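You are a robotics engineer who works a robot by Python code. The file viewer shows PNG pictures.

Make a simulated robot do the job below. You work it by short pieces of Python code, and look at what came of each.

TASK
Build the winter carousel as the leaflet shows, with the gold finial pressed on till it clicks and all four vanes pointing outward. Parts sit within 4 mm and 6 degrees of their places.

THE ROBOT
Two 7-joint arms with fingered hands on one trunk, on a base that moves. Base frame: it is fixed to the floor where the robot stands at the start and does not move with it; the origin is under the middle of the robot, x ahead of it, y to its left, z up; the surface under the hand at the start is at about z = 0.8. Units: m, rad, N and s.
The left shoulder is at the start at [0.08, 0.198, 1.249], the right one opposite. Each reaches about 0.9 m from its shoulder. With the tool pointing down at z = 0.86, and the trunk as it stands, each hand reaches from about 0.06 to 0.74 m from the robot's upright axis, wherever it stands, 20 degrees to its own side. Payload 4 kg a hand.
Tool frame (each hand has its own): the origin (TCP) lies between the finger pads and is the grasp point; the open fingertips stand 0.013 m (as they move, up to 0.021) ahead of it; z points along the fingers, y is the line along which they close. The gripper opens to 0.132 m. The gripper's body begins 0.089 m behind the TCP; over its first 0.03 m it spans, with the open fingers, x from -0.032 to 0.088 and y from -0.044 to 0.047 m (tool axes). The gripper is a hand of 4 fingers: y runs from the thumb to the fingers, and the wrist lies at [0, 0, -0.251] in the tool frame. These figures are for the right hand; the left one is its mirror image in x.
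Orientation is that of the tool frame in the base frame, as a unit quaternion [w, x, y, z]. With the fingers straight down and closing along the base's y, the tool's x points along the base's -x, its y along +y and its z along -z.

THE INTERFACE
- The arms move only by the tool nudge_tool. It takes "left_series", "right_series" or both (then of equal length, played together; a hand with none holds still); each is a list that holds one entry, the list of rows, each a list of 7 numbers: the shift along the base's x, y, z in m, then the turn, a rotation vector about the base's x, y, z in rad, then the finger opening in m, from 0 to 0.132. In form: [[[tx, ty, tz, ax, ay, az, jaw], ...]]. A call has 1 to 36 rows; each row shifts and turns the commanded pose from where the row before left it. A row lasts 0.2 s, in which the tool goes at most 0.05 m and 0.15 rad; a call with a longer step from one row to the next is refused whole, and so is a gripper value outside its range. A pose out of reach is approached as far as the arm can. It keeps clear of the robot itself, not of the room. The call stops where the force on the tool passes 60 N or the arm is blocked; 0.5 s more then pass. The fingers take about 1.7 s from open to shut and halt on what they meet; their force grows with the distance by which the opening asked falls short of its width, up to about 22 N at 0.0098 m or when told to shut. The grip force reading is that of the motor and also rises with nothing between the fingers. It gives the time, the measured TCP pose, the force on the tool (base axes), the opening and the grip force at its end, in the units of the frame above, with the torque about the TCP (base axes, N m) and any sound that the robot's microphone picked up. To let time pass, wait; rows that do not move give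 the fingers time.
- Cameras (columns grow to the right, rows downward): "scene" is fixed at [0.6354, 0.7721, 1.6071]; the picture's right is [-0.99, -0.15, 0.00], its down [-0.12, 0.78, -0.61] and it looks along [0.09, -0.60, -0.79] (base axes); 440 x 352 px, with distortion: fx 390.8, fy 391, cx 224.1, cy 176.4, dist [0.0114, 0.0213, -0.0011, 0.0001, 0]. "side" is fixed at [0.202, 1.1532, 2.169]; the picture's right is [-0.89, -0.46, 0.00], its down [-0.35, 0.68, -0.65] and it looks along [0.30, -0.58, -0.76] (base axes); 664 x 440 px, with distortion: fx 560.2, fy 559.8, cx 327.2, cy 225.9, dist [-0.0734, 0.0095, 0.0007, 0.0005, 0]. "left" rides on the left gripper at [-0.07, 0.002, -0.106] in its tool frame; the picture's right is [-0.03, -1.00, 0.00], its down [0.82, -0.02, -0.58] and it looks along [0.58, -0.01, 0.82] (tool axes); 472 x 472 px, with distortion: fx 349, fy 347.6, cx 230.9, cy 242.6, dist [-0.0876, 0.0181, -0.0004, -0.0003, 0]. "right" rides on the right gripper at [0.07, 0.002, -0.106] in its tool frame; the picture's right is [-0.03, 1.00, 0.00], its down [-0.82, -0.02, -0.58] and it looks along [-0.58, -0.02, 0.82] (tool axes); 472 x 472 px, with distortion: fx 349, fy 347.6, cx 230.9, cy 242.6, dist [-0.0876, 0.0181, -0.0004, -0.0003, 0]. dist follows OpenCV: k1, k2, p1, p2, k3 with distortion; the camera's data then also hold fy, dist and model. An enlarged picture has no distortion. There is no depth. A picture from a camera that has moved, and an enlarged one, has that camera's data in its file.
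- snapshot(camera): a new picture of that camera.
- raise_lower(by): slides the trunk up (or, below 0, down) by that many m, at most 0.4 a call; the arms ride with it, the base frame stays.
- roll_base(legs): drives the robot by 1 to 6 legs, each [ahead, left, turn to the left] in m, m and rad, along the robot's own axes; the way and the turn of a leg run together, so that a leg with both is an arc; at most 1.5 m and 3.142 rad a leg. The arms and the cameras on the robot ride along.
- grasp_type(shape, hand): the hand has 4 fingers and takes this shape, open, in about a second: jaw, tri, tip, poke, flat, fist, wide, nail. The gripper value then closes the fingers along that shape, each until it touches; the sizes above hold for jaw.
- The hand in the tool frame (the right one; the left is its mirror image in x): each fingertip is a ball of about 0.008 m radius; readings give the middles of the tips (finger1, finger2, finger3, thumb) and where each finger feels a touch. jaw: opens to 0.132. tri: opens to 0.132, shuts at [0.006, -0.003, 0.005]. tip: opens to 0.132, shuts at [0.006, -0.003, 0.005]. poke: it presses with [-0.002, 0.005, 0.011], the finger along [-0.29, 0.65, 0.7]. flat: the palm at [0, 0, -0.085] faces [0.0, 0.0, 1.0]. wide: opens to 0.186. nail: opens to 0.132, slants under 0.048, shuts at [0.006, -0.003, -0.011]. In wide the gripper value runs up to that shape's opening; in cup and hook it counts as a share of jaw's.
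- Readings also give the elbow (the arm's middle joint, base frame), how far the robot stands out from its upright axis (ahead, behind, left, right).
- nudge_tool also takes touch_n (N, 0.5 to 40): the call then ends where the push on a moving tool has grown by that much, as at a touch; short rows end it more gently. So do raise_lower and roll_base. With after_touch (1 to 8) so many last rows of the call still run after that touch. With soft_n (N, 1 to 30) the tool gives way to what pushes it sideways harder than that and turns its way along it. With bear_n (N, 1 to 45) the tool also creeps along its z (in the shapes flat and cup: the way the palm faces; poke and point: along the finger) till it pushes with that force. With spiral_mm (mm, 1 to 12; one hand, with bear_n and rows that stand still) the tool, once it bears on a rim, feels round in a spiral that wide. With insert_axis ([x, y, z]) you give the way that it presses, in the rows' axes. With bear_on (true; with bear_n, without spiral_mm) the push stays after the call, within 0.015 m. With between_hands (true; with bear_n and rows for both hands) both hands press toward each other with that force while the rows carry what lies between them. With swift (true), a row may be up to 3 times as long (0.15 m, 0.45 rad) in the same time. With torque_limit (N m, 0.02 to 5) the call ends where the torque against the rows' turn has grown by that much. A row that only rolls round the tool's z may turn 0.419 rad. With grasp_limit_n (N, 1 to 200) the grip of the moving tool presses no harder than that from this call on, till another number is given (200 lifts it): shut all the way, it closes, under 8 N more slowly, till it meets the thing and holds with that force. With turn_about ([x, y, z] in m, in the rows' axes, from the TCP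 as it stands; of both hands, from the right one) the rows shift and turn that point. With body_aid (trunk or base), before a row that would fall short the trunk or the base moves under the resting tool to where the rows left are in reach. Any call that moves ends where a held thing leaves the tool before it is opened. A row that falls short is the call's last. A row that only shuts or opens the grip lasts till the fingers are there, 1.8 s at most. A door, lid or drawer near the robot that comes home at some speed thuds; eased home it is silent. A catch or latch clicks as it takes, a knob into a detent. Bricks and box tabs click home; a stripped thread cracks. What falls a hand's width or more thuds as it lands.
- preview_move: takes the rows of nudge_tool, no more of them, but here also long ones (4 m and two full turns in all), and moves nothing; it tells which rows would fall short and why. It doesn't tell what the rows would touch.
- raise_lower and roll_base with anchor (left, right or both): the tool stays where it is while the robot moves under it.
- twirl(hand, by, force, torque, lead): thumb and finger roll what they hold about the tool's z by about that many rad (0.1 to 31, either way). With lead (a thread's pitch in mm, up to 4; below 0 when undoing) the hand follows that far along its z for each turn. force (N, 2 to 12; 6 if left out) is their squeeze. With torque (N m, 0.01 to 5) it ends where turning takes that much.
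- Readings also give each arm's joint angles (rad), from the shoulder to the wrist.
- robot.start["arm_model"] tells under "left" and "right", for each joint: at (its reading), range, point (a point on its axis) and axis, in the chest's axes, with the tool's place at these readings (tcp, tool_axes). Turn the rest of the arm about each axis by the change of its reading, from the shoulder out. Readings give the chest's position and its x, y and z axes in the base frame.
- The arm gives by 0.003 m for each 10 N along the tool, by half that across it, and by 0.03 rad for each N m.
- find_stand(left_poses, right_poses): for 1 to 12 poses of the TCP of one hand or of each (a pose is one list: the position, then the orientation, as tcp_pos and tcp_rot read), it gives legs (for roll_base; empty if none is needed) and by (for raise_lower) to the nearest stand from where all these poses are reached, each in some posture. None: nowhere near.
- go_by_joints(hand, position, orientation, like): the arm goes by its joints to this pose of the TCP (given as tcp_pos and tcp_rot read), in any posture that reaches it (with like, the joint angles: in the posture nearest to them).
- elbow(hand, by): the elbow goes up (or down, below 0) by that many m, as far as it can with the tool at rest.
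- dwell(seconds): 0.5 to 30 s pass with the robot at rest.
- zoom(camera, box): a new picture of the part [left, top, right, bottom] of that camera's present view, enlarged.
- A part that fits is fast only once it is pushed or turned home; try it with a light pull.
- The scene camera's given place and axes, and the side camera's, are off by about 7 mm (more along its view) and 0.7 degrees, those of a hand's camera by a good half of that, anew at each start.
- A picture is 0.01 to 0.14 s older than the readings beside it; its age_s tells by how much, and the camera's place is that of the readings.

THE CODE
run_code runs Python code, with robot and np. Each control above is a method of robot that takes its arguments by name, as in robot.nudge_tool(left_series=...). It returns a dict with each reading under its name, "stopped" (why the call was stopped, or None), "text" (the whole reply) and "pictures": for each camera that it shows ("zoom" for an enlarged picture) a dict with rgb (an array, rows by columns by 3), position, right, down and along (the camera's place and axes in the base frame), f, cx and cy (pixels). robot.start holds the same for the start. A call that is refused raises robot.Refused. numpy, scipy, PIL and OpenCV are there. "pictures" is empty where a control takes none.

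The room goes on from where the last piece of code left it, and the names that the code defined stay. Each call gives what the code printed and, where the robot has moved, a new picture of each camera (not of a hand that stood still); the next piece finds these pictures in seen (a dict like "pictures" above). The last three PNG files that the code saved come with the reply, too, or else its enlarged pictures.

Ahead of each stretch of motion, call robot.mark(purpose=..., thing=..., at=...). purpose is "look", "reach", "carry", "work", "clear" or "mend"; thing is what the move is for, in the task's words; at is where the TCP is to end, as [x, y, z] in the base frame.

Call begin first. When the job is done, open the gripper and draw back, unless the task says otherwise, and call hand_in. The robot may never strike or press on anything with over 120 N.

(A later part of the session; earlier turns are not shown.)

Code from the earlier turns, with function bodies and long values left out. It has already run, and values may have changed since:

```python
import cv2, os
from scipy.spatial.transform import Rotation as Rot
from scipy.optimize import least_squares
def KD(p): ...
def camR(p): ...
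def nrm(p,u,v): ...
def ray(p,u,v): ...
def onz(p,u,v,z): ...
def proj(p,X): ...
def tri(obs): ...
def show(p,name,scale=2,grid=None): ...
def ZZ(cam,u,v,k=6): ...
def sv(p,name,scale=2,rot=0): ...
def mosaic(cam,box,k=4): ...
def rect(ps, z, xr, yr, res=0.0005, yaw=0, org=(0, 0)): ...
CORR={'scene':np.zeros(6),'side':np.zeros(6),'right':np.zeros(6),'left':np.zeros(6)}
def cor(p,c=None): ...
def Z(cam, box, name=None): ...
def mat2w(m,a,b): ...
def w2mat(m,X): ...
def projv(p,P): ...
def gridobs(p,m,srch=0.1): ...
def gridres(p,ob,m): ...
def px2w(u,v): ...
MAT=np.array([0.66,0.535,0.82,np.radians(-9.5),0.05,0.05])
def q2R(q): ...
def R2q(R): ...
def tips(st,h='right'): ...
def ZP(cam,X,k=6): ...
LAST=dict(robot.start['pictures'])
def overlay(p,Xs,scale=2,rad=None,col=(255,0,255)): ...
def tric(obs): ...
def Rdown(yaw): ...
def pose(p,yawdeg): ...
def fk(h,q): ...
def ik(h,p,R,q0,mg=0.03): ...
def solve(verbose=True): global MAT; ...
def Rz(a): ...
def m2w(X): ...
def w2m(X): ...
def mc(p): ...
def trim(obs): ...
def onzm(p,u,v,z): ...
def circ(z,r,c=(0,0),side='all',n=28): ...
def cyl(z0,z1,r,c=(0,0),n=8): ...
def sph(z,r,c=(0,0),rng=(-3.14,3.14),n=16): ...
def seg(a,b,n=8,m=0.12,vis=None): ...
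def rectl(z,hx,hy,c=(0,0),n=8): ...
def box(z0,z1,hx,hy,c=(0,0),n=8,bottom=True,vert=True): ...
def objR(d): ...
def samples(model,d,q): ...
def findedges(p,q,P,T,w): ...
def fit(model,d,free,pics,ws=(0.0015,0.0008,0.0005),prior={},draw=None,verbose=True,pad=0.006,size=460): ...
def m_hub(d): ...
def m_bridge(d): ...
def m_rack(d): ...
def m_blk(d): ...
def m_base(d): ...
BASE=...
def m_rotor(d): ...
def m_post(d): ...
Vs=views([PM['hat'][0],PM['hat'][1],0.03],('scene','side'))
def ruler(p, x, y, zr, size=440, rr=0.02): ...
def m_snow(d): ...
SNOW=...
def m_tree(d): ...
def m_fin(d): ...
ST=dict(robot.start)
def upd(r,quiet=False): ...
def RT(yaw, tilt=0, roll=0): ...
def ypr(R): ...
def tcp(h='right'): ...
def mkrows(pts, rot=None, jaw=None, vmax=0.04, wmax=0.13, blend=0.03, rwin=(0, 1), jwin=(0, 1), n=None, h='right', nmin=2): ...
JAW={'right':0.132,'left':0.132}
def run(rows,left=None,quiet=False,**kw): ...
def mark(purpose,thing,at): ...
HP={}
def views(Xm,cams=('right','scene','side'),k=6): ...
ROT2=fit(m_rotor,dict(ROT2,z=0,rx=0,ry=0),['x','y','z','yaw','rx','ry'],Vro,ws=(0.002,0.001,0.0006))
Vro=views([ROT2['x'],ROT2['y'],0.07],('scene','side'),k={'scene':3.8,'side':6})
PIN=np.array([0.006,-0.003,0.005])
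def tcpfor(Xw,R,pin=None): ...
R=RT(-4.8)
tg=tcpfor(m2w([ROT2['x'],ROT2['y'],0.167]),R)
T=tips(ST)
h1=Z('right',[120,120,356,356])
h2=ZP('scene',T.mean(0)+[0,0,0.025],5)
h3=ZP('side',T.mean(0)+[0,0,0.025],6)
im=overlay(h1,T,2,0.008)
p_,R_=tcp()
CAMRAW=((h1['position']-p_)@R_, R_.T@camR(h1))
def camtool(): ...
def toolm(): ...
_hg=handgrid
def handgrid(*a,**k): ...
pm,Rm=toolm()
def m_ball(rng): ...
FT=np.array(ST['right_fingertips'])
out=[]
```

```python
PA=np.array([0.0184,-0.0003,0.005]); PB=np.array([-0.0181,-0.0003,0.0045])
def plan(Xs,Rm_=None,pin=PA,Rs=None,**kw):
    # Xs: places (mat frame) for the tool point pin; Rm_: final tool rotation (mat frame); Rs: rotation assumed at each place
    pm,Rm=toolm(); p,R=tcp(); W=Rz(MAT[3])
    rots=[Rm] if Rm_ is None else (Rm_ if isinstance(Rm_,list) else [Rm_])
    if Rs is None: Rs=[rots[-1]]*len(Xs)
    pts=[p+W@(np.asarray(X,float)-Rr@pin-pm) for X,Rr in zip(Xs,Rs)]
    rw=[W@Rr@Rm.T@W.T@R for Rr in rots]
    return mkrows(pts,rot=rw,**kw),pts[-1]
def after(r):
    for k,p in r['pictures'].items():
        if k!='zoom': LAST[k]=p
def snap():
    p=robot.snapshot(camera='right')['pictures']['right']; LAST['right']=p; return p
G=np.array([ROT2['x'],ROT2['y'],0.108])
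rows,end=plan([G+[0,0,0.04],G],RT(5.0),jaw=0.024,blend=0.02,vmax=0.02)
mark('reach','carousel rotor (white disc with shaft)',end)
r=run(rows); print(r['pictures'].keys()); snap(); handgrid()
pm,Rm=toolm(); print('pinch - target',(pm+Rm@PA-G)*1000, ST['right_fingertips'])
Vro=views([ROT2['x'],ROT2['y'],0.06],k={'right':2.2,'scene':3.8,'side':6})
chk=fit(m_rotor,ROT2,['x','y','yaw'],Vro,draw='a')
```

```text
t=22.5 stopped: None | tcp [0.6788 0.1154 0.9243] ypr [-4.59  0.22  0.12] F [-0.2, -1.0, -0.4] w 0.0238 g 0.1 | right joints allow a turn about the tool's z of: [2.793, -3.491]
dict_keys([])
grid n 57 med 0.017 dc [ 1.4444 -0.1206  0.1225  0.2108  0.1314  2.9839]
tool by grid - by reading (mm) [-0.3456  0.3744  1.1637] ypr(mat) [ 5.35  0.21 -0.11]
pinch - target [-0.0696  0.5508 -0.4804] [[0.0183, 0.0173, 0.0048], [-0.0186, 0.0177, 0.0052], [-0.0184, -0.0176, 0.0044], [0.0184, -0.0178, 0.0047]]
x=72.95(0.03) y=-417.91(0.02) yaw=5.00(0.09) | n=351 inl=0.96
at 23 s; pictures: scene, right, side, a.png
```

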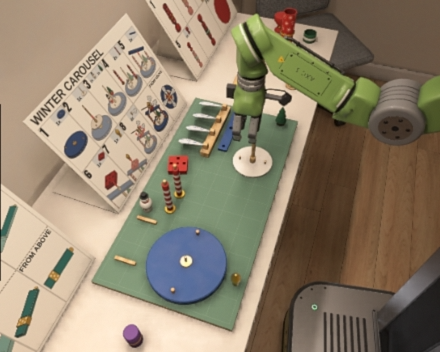

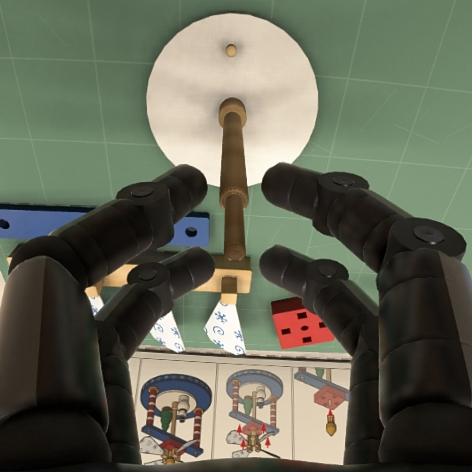

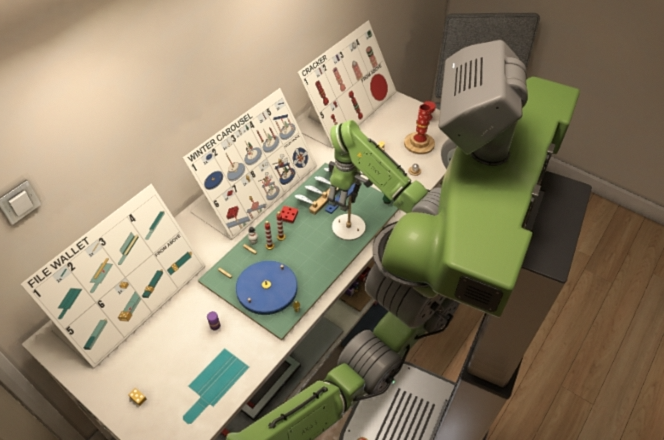

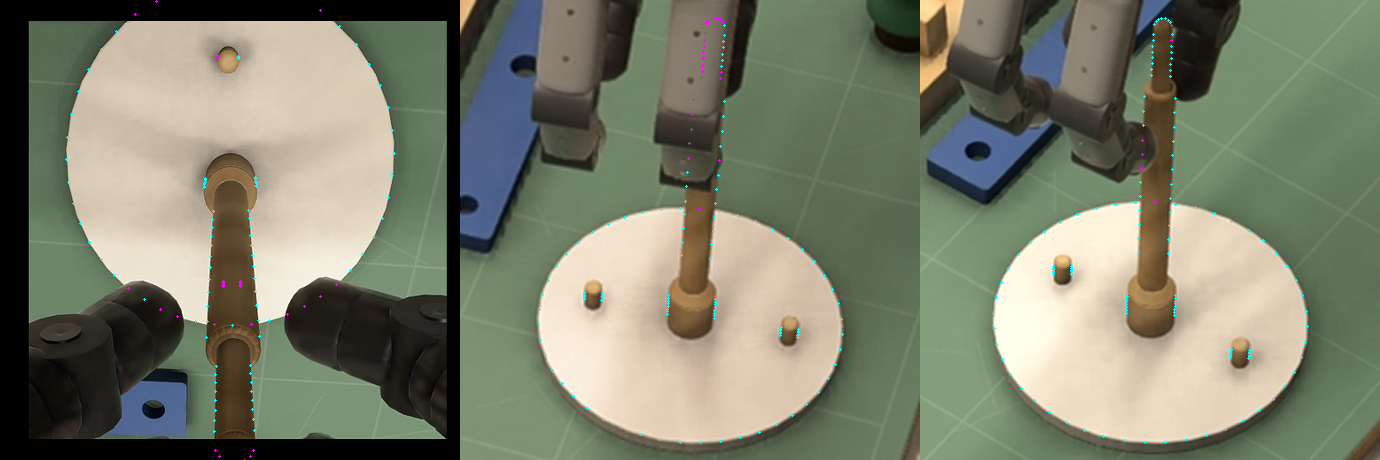

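```python
def wvec(dm): return Rz(MAT[3])@np.asarray(dm,float)
d=wvec([0,-0.0005,0])
r=run([[*d,0,0,0,0.021],[0,0,0,0,0,0,0.0]],grasp_limit_n=12); print(r['text'])
snap(); handgrid(add=False)
Vro=views([ROT2['x'],ROT2['y'],0.06],k={'right':2.2,'scene':3.8,'side':6})
chk=fit(m_rotor,ROT2,['x','y','z','yaw','rx','ry'],Vro,draw='a')
pm,Rm=toolm(); print('pinch - target',(pm+Rm@PA-G)*1000)
```

```text
t=24.0 stopped: None | tcp [0.6778 0.115  0.925 ] ypr [-4.59  0.22  0.12] F [0.2, -0.4, 0.2] w 0.0014 g 12.1 | right joints allow a turn about the tool's z of: [2.793, -3.491]
time: 24.0
left_tcp_pos: [0.4484, 0.957, 0.9987]
left_tcp_rot: [-0.001, -0.3, 0.954, 0.003]
left_ft_force: [0.2, 0.0, -0.3]
left_wrist_torque: [0.01, 0.01, 0.0]
left_width: 0.1319
left_gripper_force: 0.0
left_shape: jaw
left_fingertips: [[-0.0182, 0.0746, 0.0051], [0.0182, 0.0735, 0.0045], [0.0179, -0.0738, 0.0052], [-0.0184, -0.074, 0.005]]
left_joint angles: [1.25, -0.534, 1.679, 0.826, 1.047, -2.583, 1.976]
left_elbow: [0.3563, 0.6752, 1.1661]
right_tcp_pos: [0.6778, 0.115, 0.925]
right_tcp_rot: [0.002, 0.04, 0.999, 0.001]
right_ft_force: [0.2, -0.4, 0.2]
right_wrist_torque: [0.0, 0.04, -0.01]
right_width: 0.0014
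right_gripper_force: 12.1
right_shape: tip
right_fingertips: [[0.0173, 0.0107, 0.0063], [-0.0173, 0.0061, 0.0054], [-0.0187, -0.0064, 0.0051], [0.0181, -0.0103, 0.0051]]
right_touch: [[0.0171, 0.0063, 0.0064], -, -, [0.0169, -0.0039, 0.005]]
right_joint angles: [0.251, -0.499, 1.225, 1.22, 2.138, 2.525, 0.4]
right_elbow: [0.3863, 0.1878, 1.0992]
right joints allow a turn about the tool's z of: [2.793, -3.491]
trunk travel left (down, up): [-0.759, 0.081]
robot x, y, heading: [0.2495, 0.3975, 0.003]
stands out: [0.481, 0.275, 0.641, 0.338]
chest position: [0.252, 0.4, 1.3474]
chest axes: [[1.0, 0.0024, -0.0011], [-0.0024, 1.0, -0.0006], [0.0011, 0.0006, 1.0]]
grid n 61 med 0.011 dc [ 0.5126  0.1346 -0.3007 -0.8804 -0.6987 -1.1035]
tool by grid - by reading (mm) [-0.1638 -0.2196  0.1657] ypr(mat) [ 5.35  0.22 -0.11]
x=73.09(0.03) y=-417.99(0.02) z=0.15(0.07) yaw=4.90(0.09) rx=-0.32(0.01) ry=-0.01(0.03) | n=350 inl=0.93
pinch - target [-0.8035 -0.6112 -0.7806]
at 24 s; pictures: scene, right, side, a.png
```

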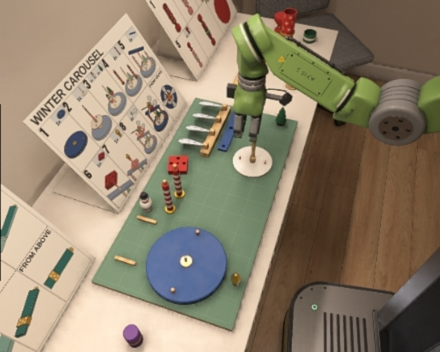

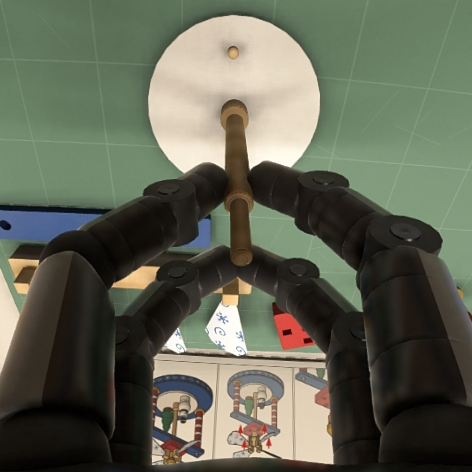

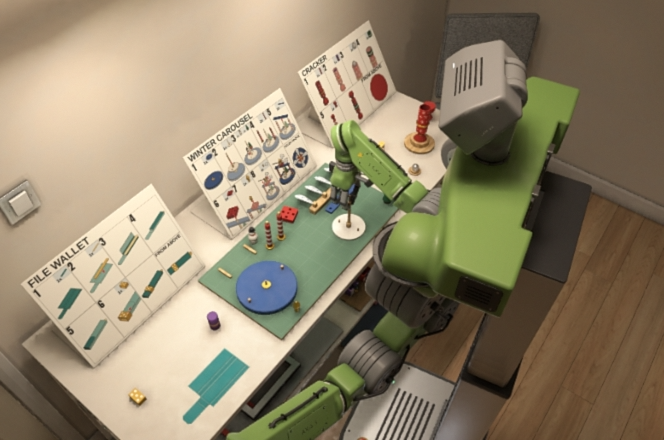

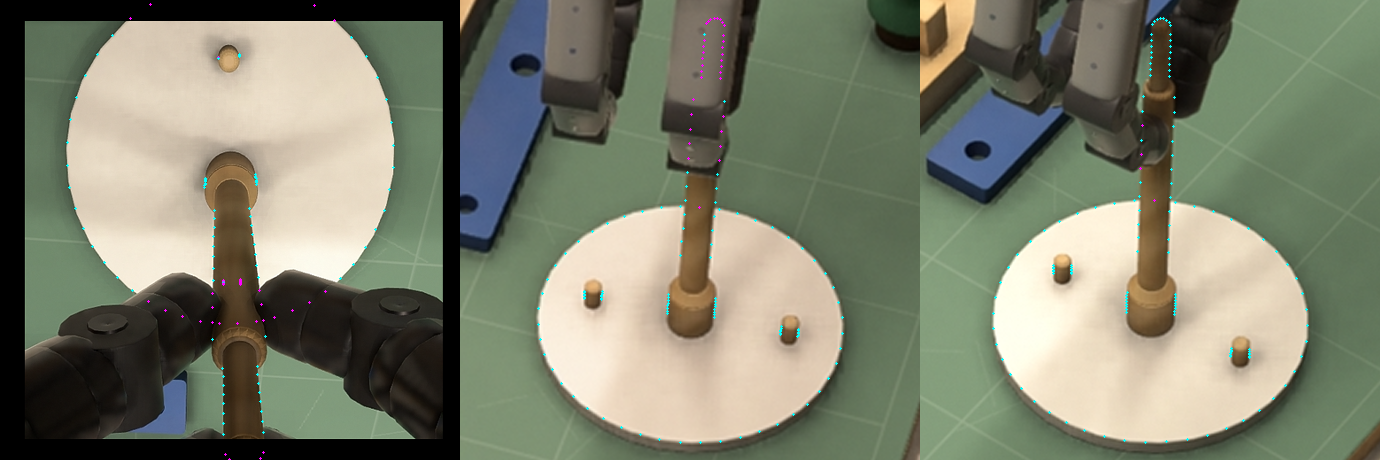

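```python
def inhand(d):
    pm,Rm=toolm(); return (np.array([d['x'],d['y'],d['z']])-pm)@Rm, Rm.T@objR(d)
def predict(d,H):
    pm,Rm=toolm(); t=pm+Rm@H[0]; R=Rm@H[1]
    z=R[:,2]; ax=np.cross([0,0,1],z); s=np.linalg.norm(ax); rv=ax/max(s,1e-12)*np.arcsin(s)
    Ry=Rot.from_rotvec(rv).as_matrix().T@R
    return dict(d,x=t[0],y=t[1],z=t[2],rx=rv[0],ry=rv[1],yaw=np.arctan2(Ry[1,0],Ry[0,0]))
def xyz(d): return np.array([d['x'],d['y'],d['z']])
Vbase=views([0.128,-0.09,0.02],('scene','side'),k={'scene':4,'side':6})
BASE=fit(m_base,BASE,['x','y','yaw','h','R','rw','rp','rq','e'],Vbase,ws=(0.002,0.001,0.0006))
H=inhand(chk); print(H[0]*1000)
Rt=Rz(BASE['yaw'])@H[1].T; B=np.array([BASE['x'],BASE['y'],0])
X0=xyz(chk)
rows,end=plan([X0+[0,0,0.052],B+[0,0,0.054],B+[0,0,0.044]],Rt,pin=H[0],Rs=[toolm()[1],Rt,Rt],blend=[0.035,0.01],vmax=0.035,rwin=(0.15,0.85))
print(len(rows)); print(robot.preview_move(right_series=[rows])['text'])
mark('carry','carousel rotor (white disc with shaft)',end)
r=run(rows); print(ST['right_fingertips']); snap(); handgrid()
pd=predict(ROT2,H); print('pred',xyz(pd)*1000)
Vro=views(xyz(pd)+[0,0,0.05],k={'right':2.0,'scene':3.5,'side':6})
cur=fit(m_rotor,pd,['x','y','z','yaw','rx','ry'],Vro,draw='a',ws=(0.002,0.001,0.0005))
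print('offset',(xyz(cur)-B)*1000)
```

```text
x=128.28(0.11) y=-90.17(0.12) yaw=0.11(0.16) h=19.19(0.29) R=86.63(0.09) rw=12.81(0.04) rp=2.87(0.05) rq=3.89(0.04) e=71.09(0.20) | n=225 inl=0.91
[ 17.8998   0.4225 112.0715]
15
every row is in reach
right fingertips at the last pose, as now bent (base frame): [[0.773, 0.44, 0.963], [0.808, 0.429, 0.964], [0.806, 0.418, 0.964], [0.769, 0.419, 0.964]]
t=27.5 stopped: None | tcp [0.7886 0.4272 0.969 ] ypr [-9.41  0.54  0.39] F [-0.2, -0.4, -0.4] w 0.0019 g 12.1 | right joints allow a turn about the tool's z of: [2.094, -4.538]
[[0.0171, 0.0118, 0.0057], [-0.018, 0.0047, 0.0041], [-0.0182, -0.0051, 0.0039], [0.0181, -0.0093, 0.0057]]
grid n 29 med 0.013 dc [ 1.1282  0.8577  0.6045 -2.6046  2.0665  1.091 ]
tool by grid - by reading (mm) [-0.4227 -0.4515  0.5252] ypr(mat) [0.72 0.36 0.41]
pred [128.5473 -89.1795  44.4744]
x=129.34(0.03) y=-89.01(0.03) z=44.84(0.08) yaw=0.61(0.09) rx=0.16(0.02) ry=-0.02(0.03) | n=363 inl=0.98
offset [ 1.0538  1.155  44.8435]
at 28 s; pictures: scene, right, side, a.png
```

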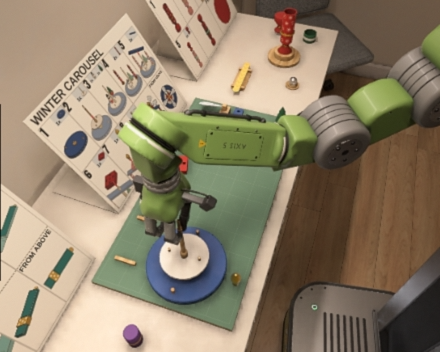

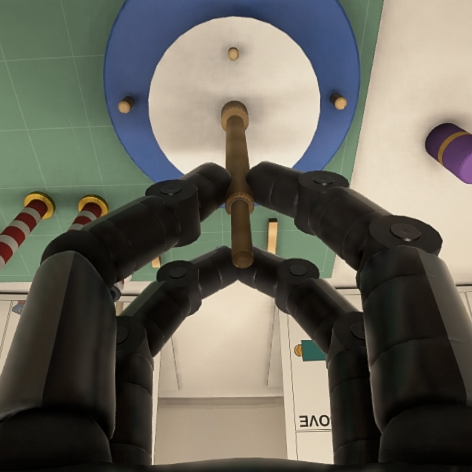

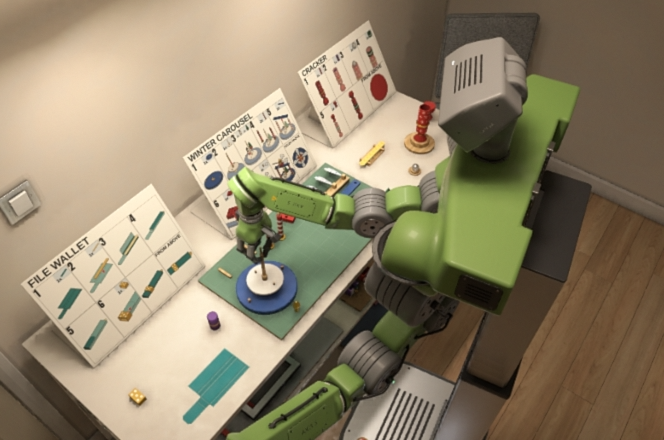

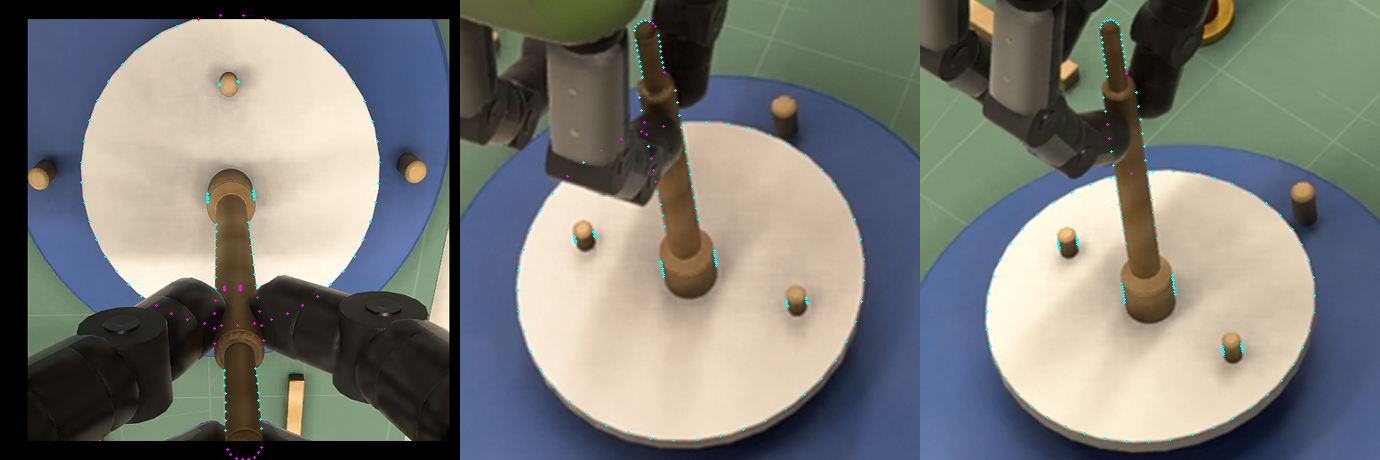

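```python
def hv(box):
    p=Z('right',box)
    if np.allclose(p['position'],HP['raw'],atol=2e-4): p['matpose']=HP['pose']
    return p
hb=[hv([100,55,180,135]),hv([295,55,375,135]),hv([95,0,235,140]),hv([230,0,370,140])]
def m_base2(d):
    L=[circ(d['h']-0.001,d['R'],side='back',n=60)]
    for s in(1,-1): L+=[cyl(0.022,0.029,d['rq'],(0,s*d['e'])),circ(d['hq'],d['rq']-0.0003,(0,s*d['e']),side='back',n=12)]
    return L
b2=fit(m_base2,dict(BASE,hq=0.030),['x','y','yaw','h','R','rq','e','hq'],hb+Vbase,draw='a',ws=(0.001,0.0006,0.0004))
def m_peg(d): return [cyl(0.001,d['H']-0.003,d['r'],n=8),circ(d['H']-0.002,d['r']-0.0002,side='back',n=16)]
PEG=[]
for s,hh in((-1,hb[0]),(1,hb[1])):
    PEG.append(fit(m_peg,dict(x=BASE['x'],y=BASE['y']+s*0.071,z=0.019,H=0.013,r=0.004),['x','y','H','r'],[hh]+Vbase,draw='b' if s<0 else 'c',ws=(0.001,0.0006,0.0004)))
print((xyz(PEG[0])+xyz(PEG[1]))/2*1000)
```

```text
x=128.10(0.03) y=-89.88(0.02) yaw=0.12(0.02) h=17.37(0.27) R=87.83(0.13) rq=3.96(0.01) e=71.02(0.04) hq=32.64(0.15) | n=249 inl=0.93
x=128.43(0.11) y=-161.10(0.13) H=14.66(0.39) r=3.97(0.02) | n=76 inl=0.96
x=127.98(0.04) y=-18.84(0.04) H=15.37(0.16) r=3.97(0.02) | n=76 inl=0.93
[128.2083 -89.9717  19.    ]
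at 28 s; pictures: a.png, b.png, c.png
```

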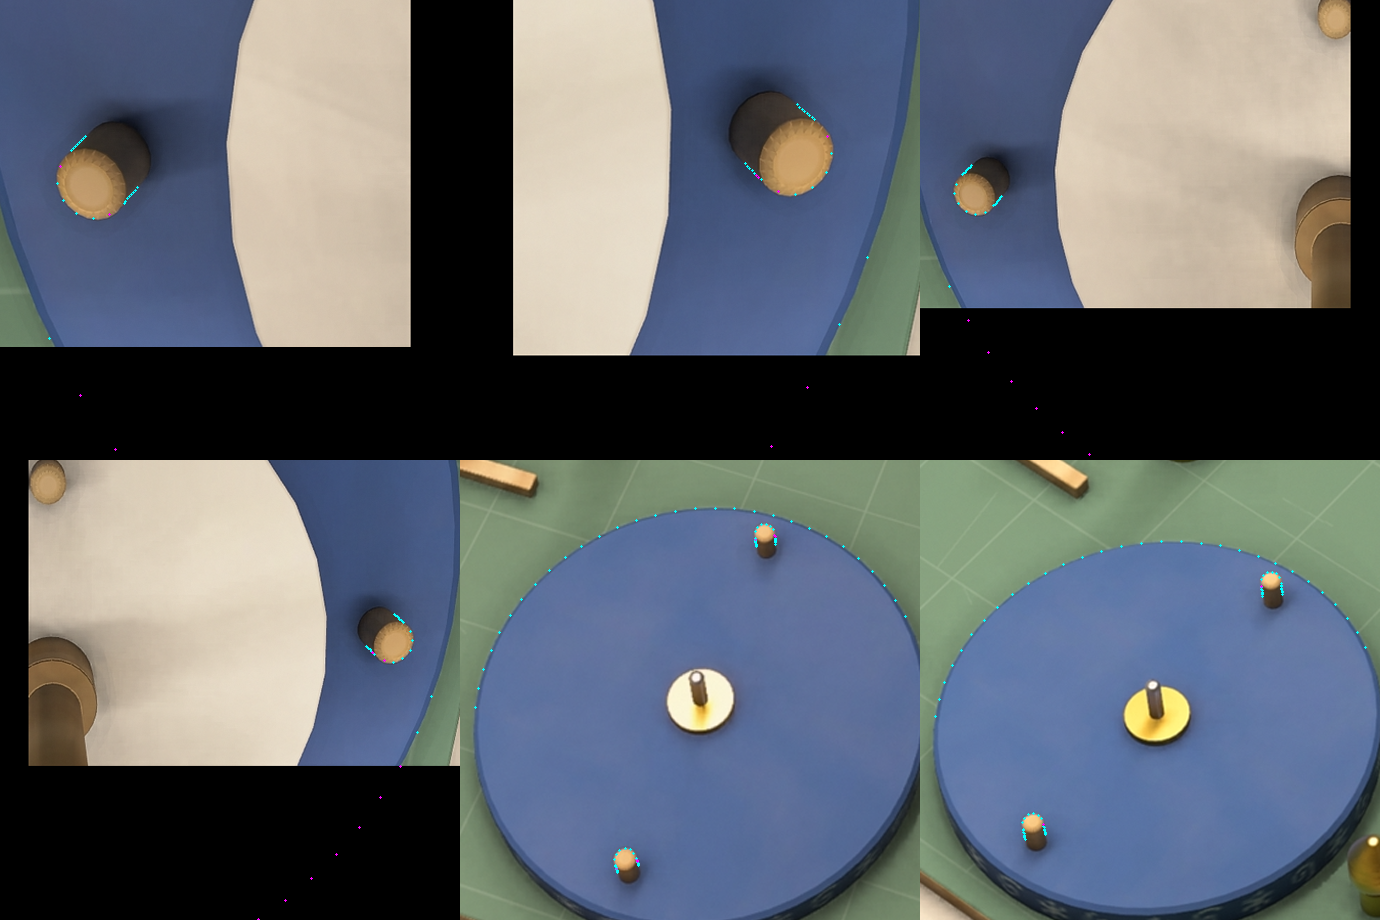

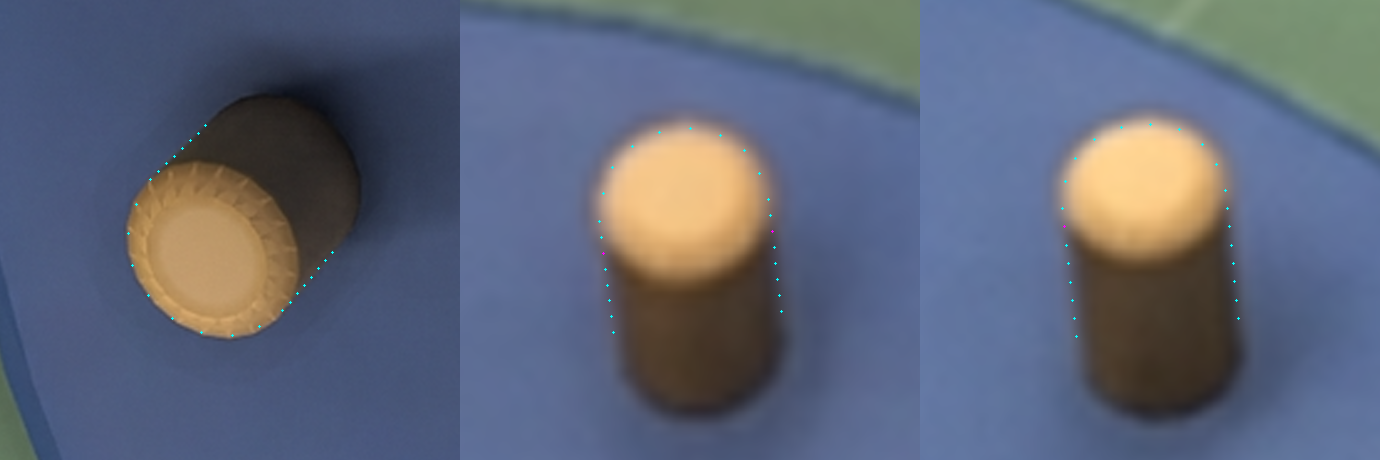

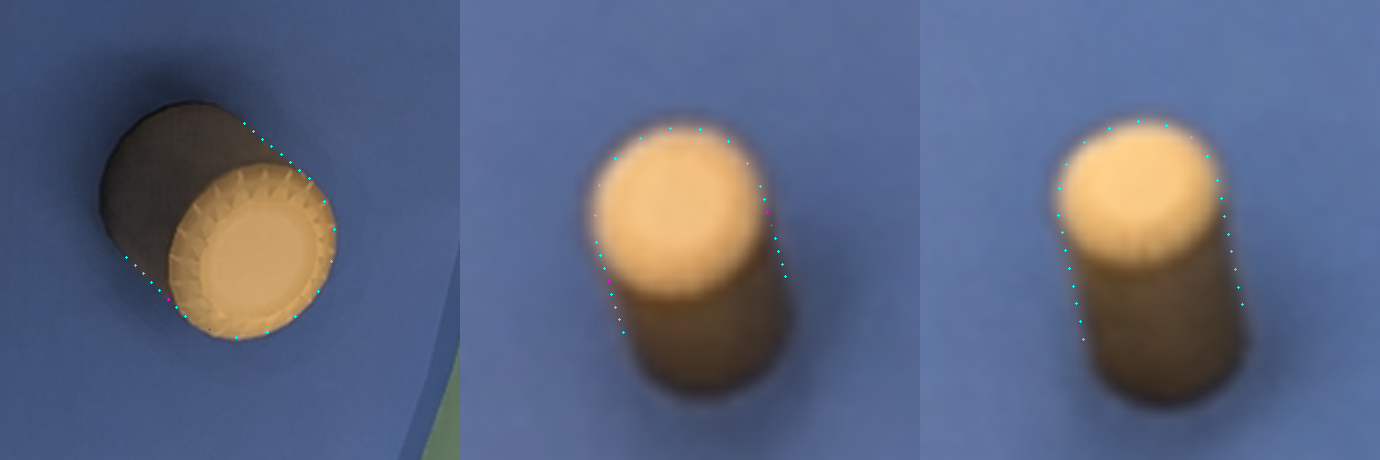

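```python
B=np.array([0.12812,-0.0899,0]); BYAW=np.radians(0.12)
def step(dm,n=2,rot=None,jaw=None,about=None,**kw):
    # shift (mat frame) of the point 'about' (mat frame, default TCP) with a small turn
    dm=np.asarray(dm,float); rv=np.zeros(3) if rot is None else np.asarray(rot,float)
    if about is not None: dm=dm+np.cross(rv,toolm()[0]-about)
    j=JAW['right'] if jaw is None else jaw
    return [[*(wvec(dm)/n),*(wvec(rv)/n),j]]*n
d=B+[0,0,0.0415]-xyz(cur)
mark('carry','carousel rotor (white disc with shaft)',tcp()[0]+wvec(d))
r=run(step(d,2)); snap(); handgrid(add=False)
Vro=views(xyz(cur)+[0,0,0.05],k={'right':2.0,'scene':3.5,'side':6})
cur=fit(m_rotor,dict(cur,x=B[0],y=B[1],z=0.0415),['x','y','z','yaw','rx','ry'],Vro,draw='a',ws=(0.0015,0.001,0.0005))
print('offset',(xyz(cur)-B)*1000, ST['right_fingertips'])
```

```text
t=28.4 stopped: None | tcp [0.787  0.426  0.9647] ypr [-9.41  0.53  0.5 ] F [-0.5, -0.1, -0.6] w 0.0019 g 12.0 | right joints allow a turn about the tool's z of: [2.094, -4.538]
grid n 30 med 0.019 dc [ 0.436   0.0513 -0.1603  0.6031 -0.0761  1.0589]
tool by grid - by reading (mm) [0.1418 0.2187 1.0452] ypr(mat) [0.73 0.35 0.43]
x=127.77(0.03) y=-89.78(0.02) z=41.08(0.08) yaw=0.60(0.08) rx=0.17(0.01) ry=0.34(0.03) | n=362 inl=0.98
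offset [-0.3495  0.1189 41.0815] [[0.0171, 0.0118, 0.0057], [-0.018, 0.0047, 0.0041], [-0.0182, -0.0051, 0.0039], [0.0181, -0.0093, 0.0057]]
at 28 s; pictures: scene, right, side, a.png
```

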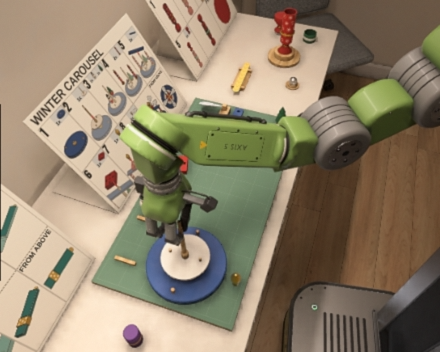

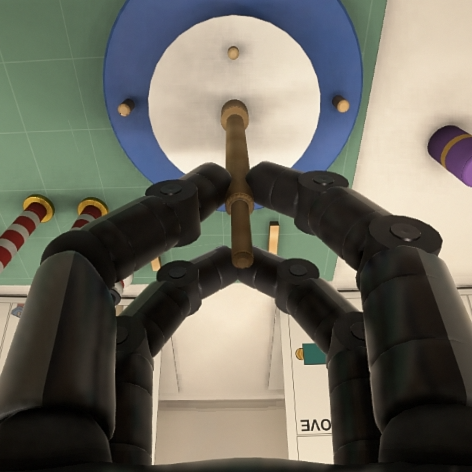

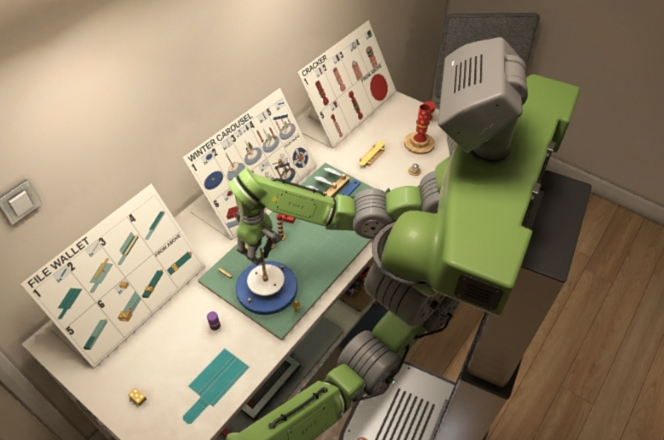

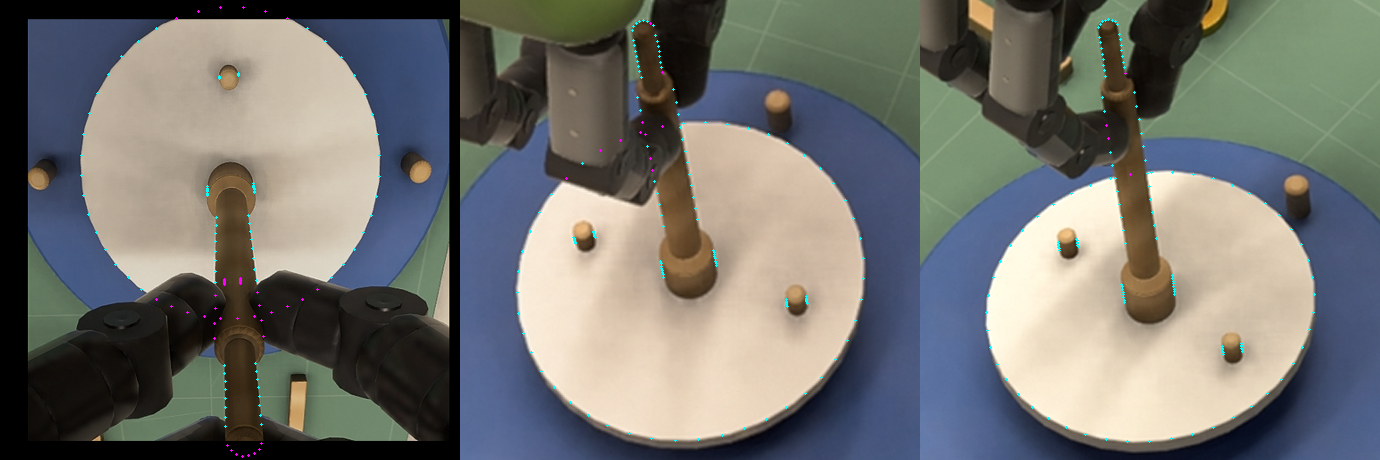

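```python
mark('carry','carousel rotor (white disc with shaft)',tcp()[0]+[0,0,-0.021])
r=run(step([0,0,-0.0225],9),touch_n=3); print(ST.get('right_touch')); snap(); handgrid(add=False)
pd=predict(ROT2,H); print('pred',xyz(pd)*1000)
Vro=views(xyz(pd)+[0,0,0.05],k={'right':2.0,'scene':3.5,'side':6})
cur=fit(m_rotor,pd,['x','y','z','yaw','rx','ry'],Vro,draw='a',ws=(0.002,0.001,0.0005))
print('offset',(xyz(cur)-B)*1000)
```

```text
t=30.9 stopped: stopped in row 9 (right hand): the force on the tool changed by as much as was asked; the commanded pose now lies on the row's line, as far along as the tool got | tcp [0.7874 0.4259 0.946 ] ypr [-9.41  0.41  0.61] F [-0.1, -0.2, 0.6] w 0.0013 g 11.6 | right joints allow a turn about the tool's z of: [1.92, -4.538] / stopped in row 9 (right hand): the force on the tool changed by as much as was asked; the commanded pose now lies on the row's line, as far along as the tool got
[[0.0171, 0.0062, 0.0049], None, None, [0.0165, -0.004, 0.0048]]
grid n 29 med 0.019 dc [-0.609   0.3324  0.0413 -0.6483  1.9806 -0.7471]
tool by grid - by reading (mm) [-0.1472  0.3274  0.7794] ypr(mat) [0.71 0.3  0.4 ]
pred [127.7441 -89.9176  21.7468]
x=128.17(0.03) y=-89.45(0.02) z=22.02(0.08) yaw=0.69(0.09) rx=0.32(0.01) ry=0.12(0.03) | n=359 inl=0.99
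offset [ 0.0496  0.4488 22.0215]
at 31 s; pictures: scene, right, side, a.png
```

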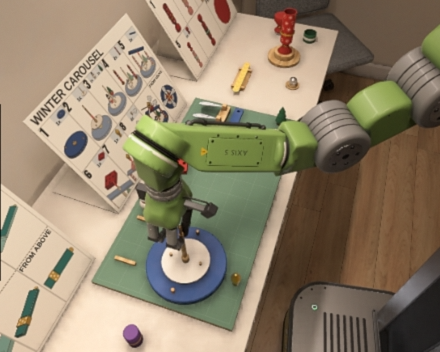

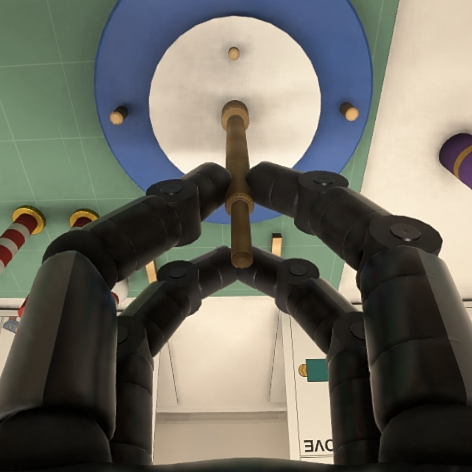

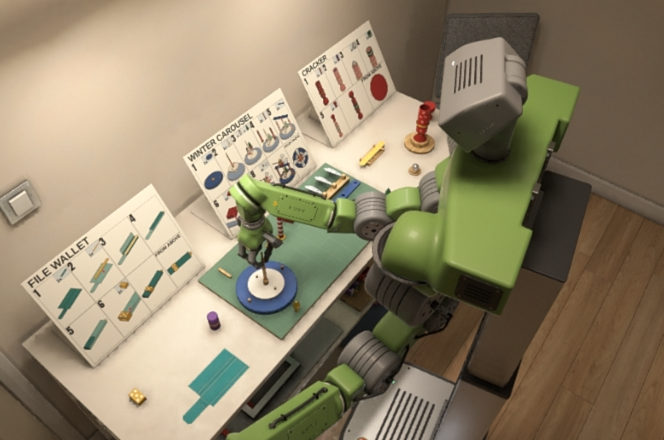

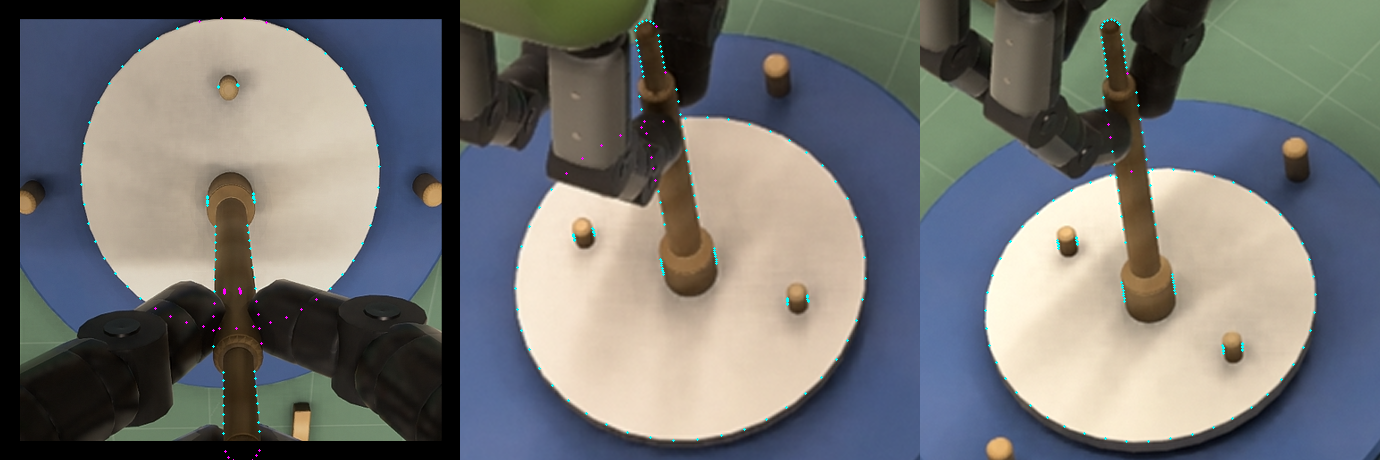

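```python
b3_=fit(m_base,dict(BASE,x=B[0],y=B[1],h=0.018,R=0.0878,hw=0.004),['hw','rw'],Vbase,ws=(0.001,0.0005))
def ontool(p,u,v,x):
    t,Rc=camtool(); n=nrm(p,u,v); d=Rc@np.array([n[0],n[1],1]); return t+d*(x-t[0])/d[0]
pc=LAST['right']
print('closed DIP',ontool(pc,323,181,.0285)*1000,ontool(pc,168,188,.0285)*1000,'PIP',ontool(pc,421,234,.029)*1000)
print('38 DIP',ontool(h1,12/2,290/2,.0285)*1000,'far',ontool(h1,34/2,617/2,-.0075)*1000,ontool(h1,906/2,603/2,-.0075)*1000)
hz=[Z('right',[280,150,472,342]),Z('right',[280,280,472,472])]
im=np.hstack([h['rgb'] for h in hz]); sv((255*(im/255.)**0.5).astype(np.uint8),'a',1.5)
pm,Rm=toolm()
def ortho(p,plane_x,name=None,yr=(-0.07,0.07),zr=(-0.14,0.02),res=0.00025,axis=0):
    Y,Zz=np.meshgrid(np.arange(*yr,res),np.arange(*zr,res)); pm,Rm=toolm()
    P=np.stack([np.full_like(Y,plane_x),Y,Zz] if axis==0 else [Y,np.full_like(Y,plane_x),Zz],-1)@Rm.T+pm
    uv=projv(mc(p),P).astype(np.float32); im=cv2.remap(p['rgb'],uv[...,0],uv[...,1],cv2.INTER_CUBIC); im=(255*(im/255.)**0.6).astype(np.uint8)
    for y in np.arange(np.ceil(yr[0]*100)/100,yr[1],0.01):
        for z in np.arange(zr[0],zr[1],0.01):
            cv2.circle(im,(int((y-yr[0])/res),int((z-zr[0])/res)),1,(255,255,0) if abs(y)>1e-6 and abs(z)>1e-6 else (255,0,0),-1)
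    return im
hs=views(pm+[0,0,0.08],('side','scene'),k={'side':4,'scene':2.6})
sv(np.hstack([ortho(hs[0],0.0285),ortho(pc,0.0285)]),'b',1)
sv(np.hstack([hs[0]['rgb'],cv2.resize(hs[1]['rgb'],(551,hs[0]['rgb'].shape[0]))]),'c',1.4)
def inv(px,py,im_model,dd,pics,size=500,pad=0.006):
    out=[]
    for p,(a,b) in zip(pics,zip(px,py)):
        q=mc(p); P,T=samples(im_model,dd,q); uv=projv(q,P); ppm=q['f']/((P-q['position'])@q['along']); H_,W_=p['rgb'].shape[:2]
        u2=np.clip(uv,0,[W_,H_]); lo=u2.min(0);hi=u2.max(0); c=(lo+hi)/2; hw=(hi-lo).max()/2+pad*np.median(ppm); k=size/(2*hw)
        out.append((p,(a-size/2)/k+c[0],(b-size/2)/k+c[1]))
    return out
nose=trim(inv([325,305],[234,245],m_snow,SNOW,Vs)); e1=trim(inv([266,253],[218,215],m_snow,SNOW,Vs)); e2=trim(inv([300,297],[177,188],m_snow,SNOW,Vs)); hat=trim(inv([201,220],[93,84],m_snow,SNOW,Vs))
print(nose,e1,e2,hat)
```

```text
hw=3.79(0.10) rw=12.81(0.04) | n=218 inl=0.96
closed DIP [ 28.5     26.333  -14.1384] [ 28.5    -20.1843 -16.4669] PIP [ 29.      42.895  -44.2146]
38 DIP [ 28.5    -33.797  -18.1378] far [ -7.5    -40.4725 -13.5511] [ -7.5     40.1966 -14.2166]
Traceback (most recent call last):
  File "code37", line 20, in <module>
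    sv(np.hstack([ortho(hs[0],0.0285),ortho(pc,0.0285)]),'b',1)
                                      ~~~~~^^^^^^^^^^^
  File "code37", line 14, in ortho
    uv=projv(mc(p),P).astype(np.float32); im=cv2.remap(p['rgb'],uv[...,0],uv[...,1],cv2.INTER_CUBIC); im=(255*(im/255.)**0.6).astype(np.uint8)
             ~~^^^
  File "code18", line 37, in mc
    q=cor(p); R=Rz(MAT[3]).T@camR(q); q['position']=w2m(q['position'])
  File "code11", line 5, in cor
    if c is None: c=CORR[p['cam']]
                         ~^^^^^^^
KeyError: 'cam'
at 31 s; pictures: a.png
```

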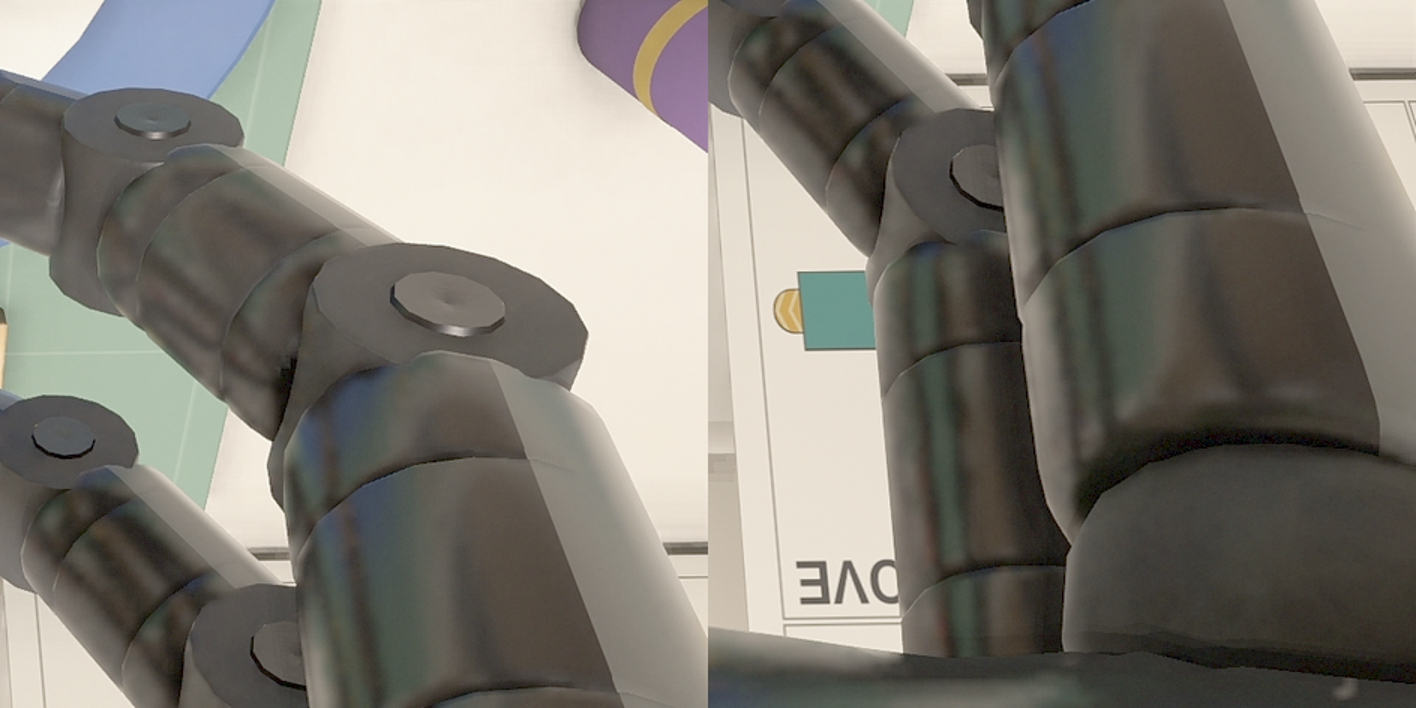

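```python
def snap():
    p=dict(robot.snapshot(camera='right')['pictures']['right'],cam='right'); LAST['right']=p; return p
pc=dict(pc,cam='right',matpose=HP['pose'])
sv(np.hstack([ortho(hs[0],0.0285),ortho(pc,0.0285)]),'b',1)
sv(np.hstack([hs[0]['rgb'],cv2.resize(hs[1]['rgb'],(551,hs[0]['rgb'].shape[0]))]),'c',1.4)
def inv(px,py,im_model,dd,pics,size=500,pad=0.006):
    out=[]
    for p,(a,b) in zip(pics,zip(px,py)):
        q=mc(p); P,T=samples(im_model,dd,q); uv=projv(q,P); ppm=q['f']/((P-q['position'])@q['along']); H_,W_=p['rgb'].shape[:2]
        u2=np.clip(uv,0,[W_,H_]); lo=u2.min(0);hi=u2.max(0); c=(lo+hi)/2; hw=(hi-lo).max()/2+pad*np.median(ppm); k=size/(2*hw)
        out.append((p,(a-size/2)/k+c[0],(b-size/2)/k+c[1]))
    return out
ob_n=inv([325,305],[234,245],m_snow,SNOW,Vs); ob_1=inv([266,253],[218,215],m_snow,SNOW,Vs); ob_2=inv([300,297],[177,188],m_snow,SNOW,Vs); ob_h=inv([201,220],[93,84],m_snow,SNOW,Vs)
for o in(ob_n,ob_1,ob_2,ob_h): print(trim(o)[0]*1000,np.array(trim(o)[1])*1000)
```

```text
[ 260.3948 -194.5478   43.5868] [0.0785 0.0785]
[ 265.9447 -191.5045   48.6903] [0.0414 0.0414]
[ 265.1852 -198.9788   47.4289] [0.0537 0.0537]
[ 274.6051 -197.1361   63.5146] [0.0281 0.0281]
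at 31 s; pictures: b.png, c.png
```

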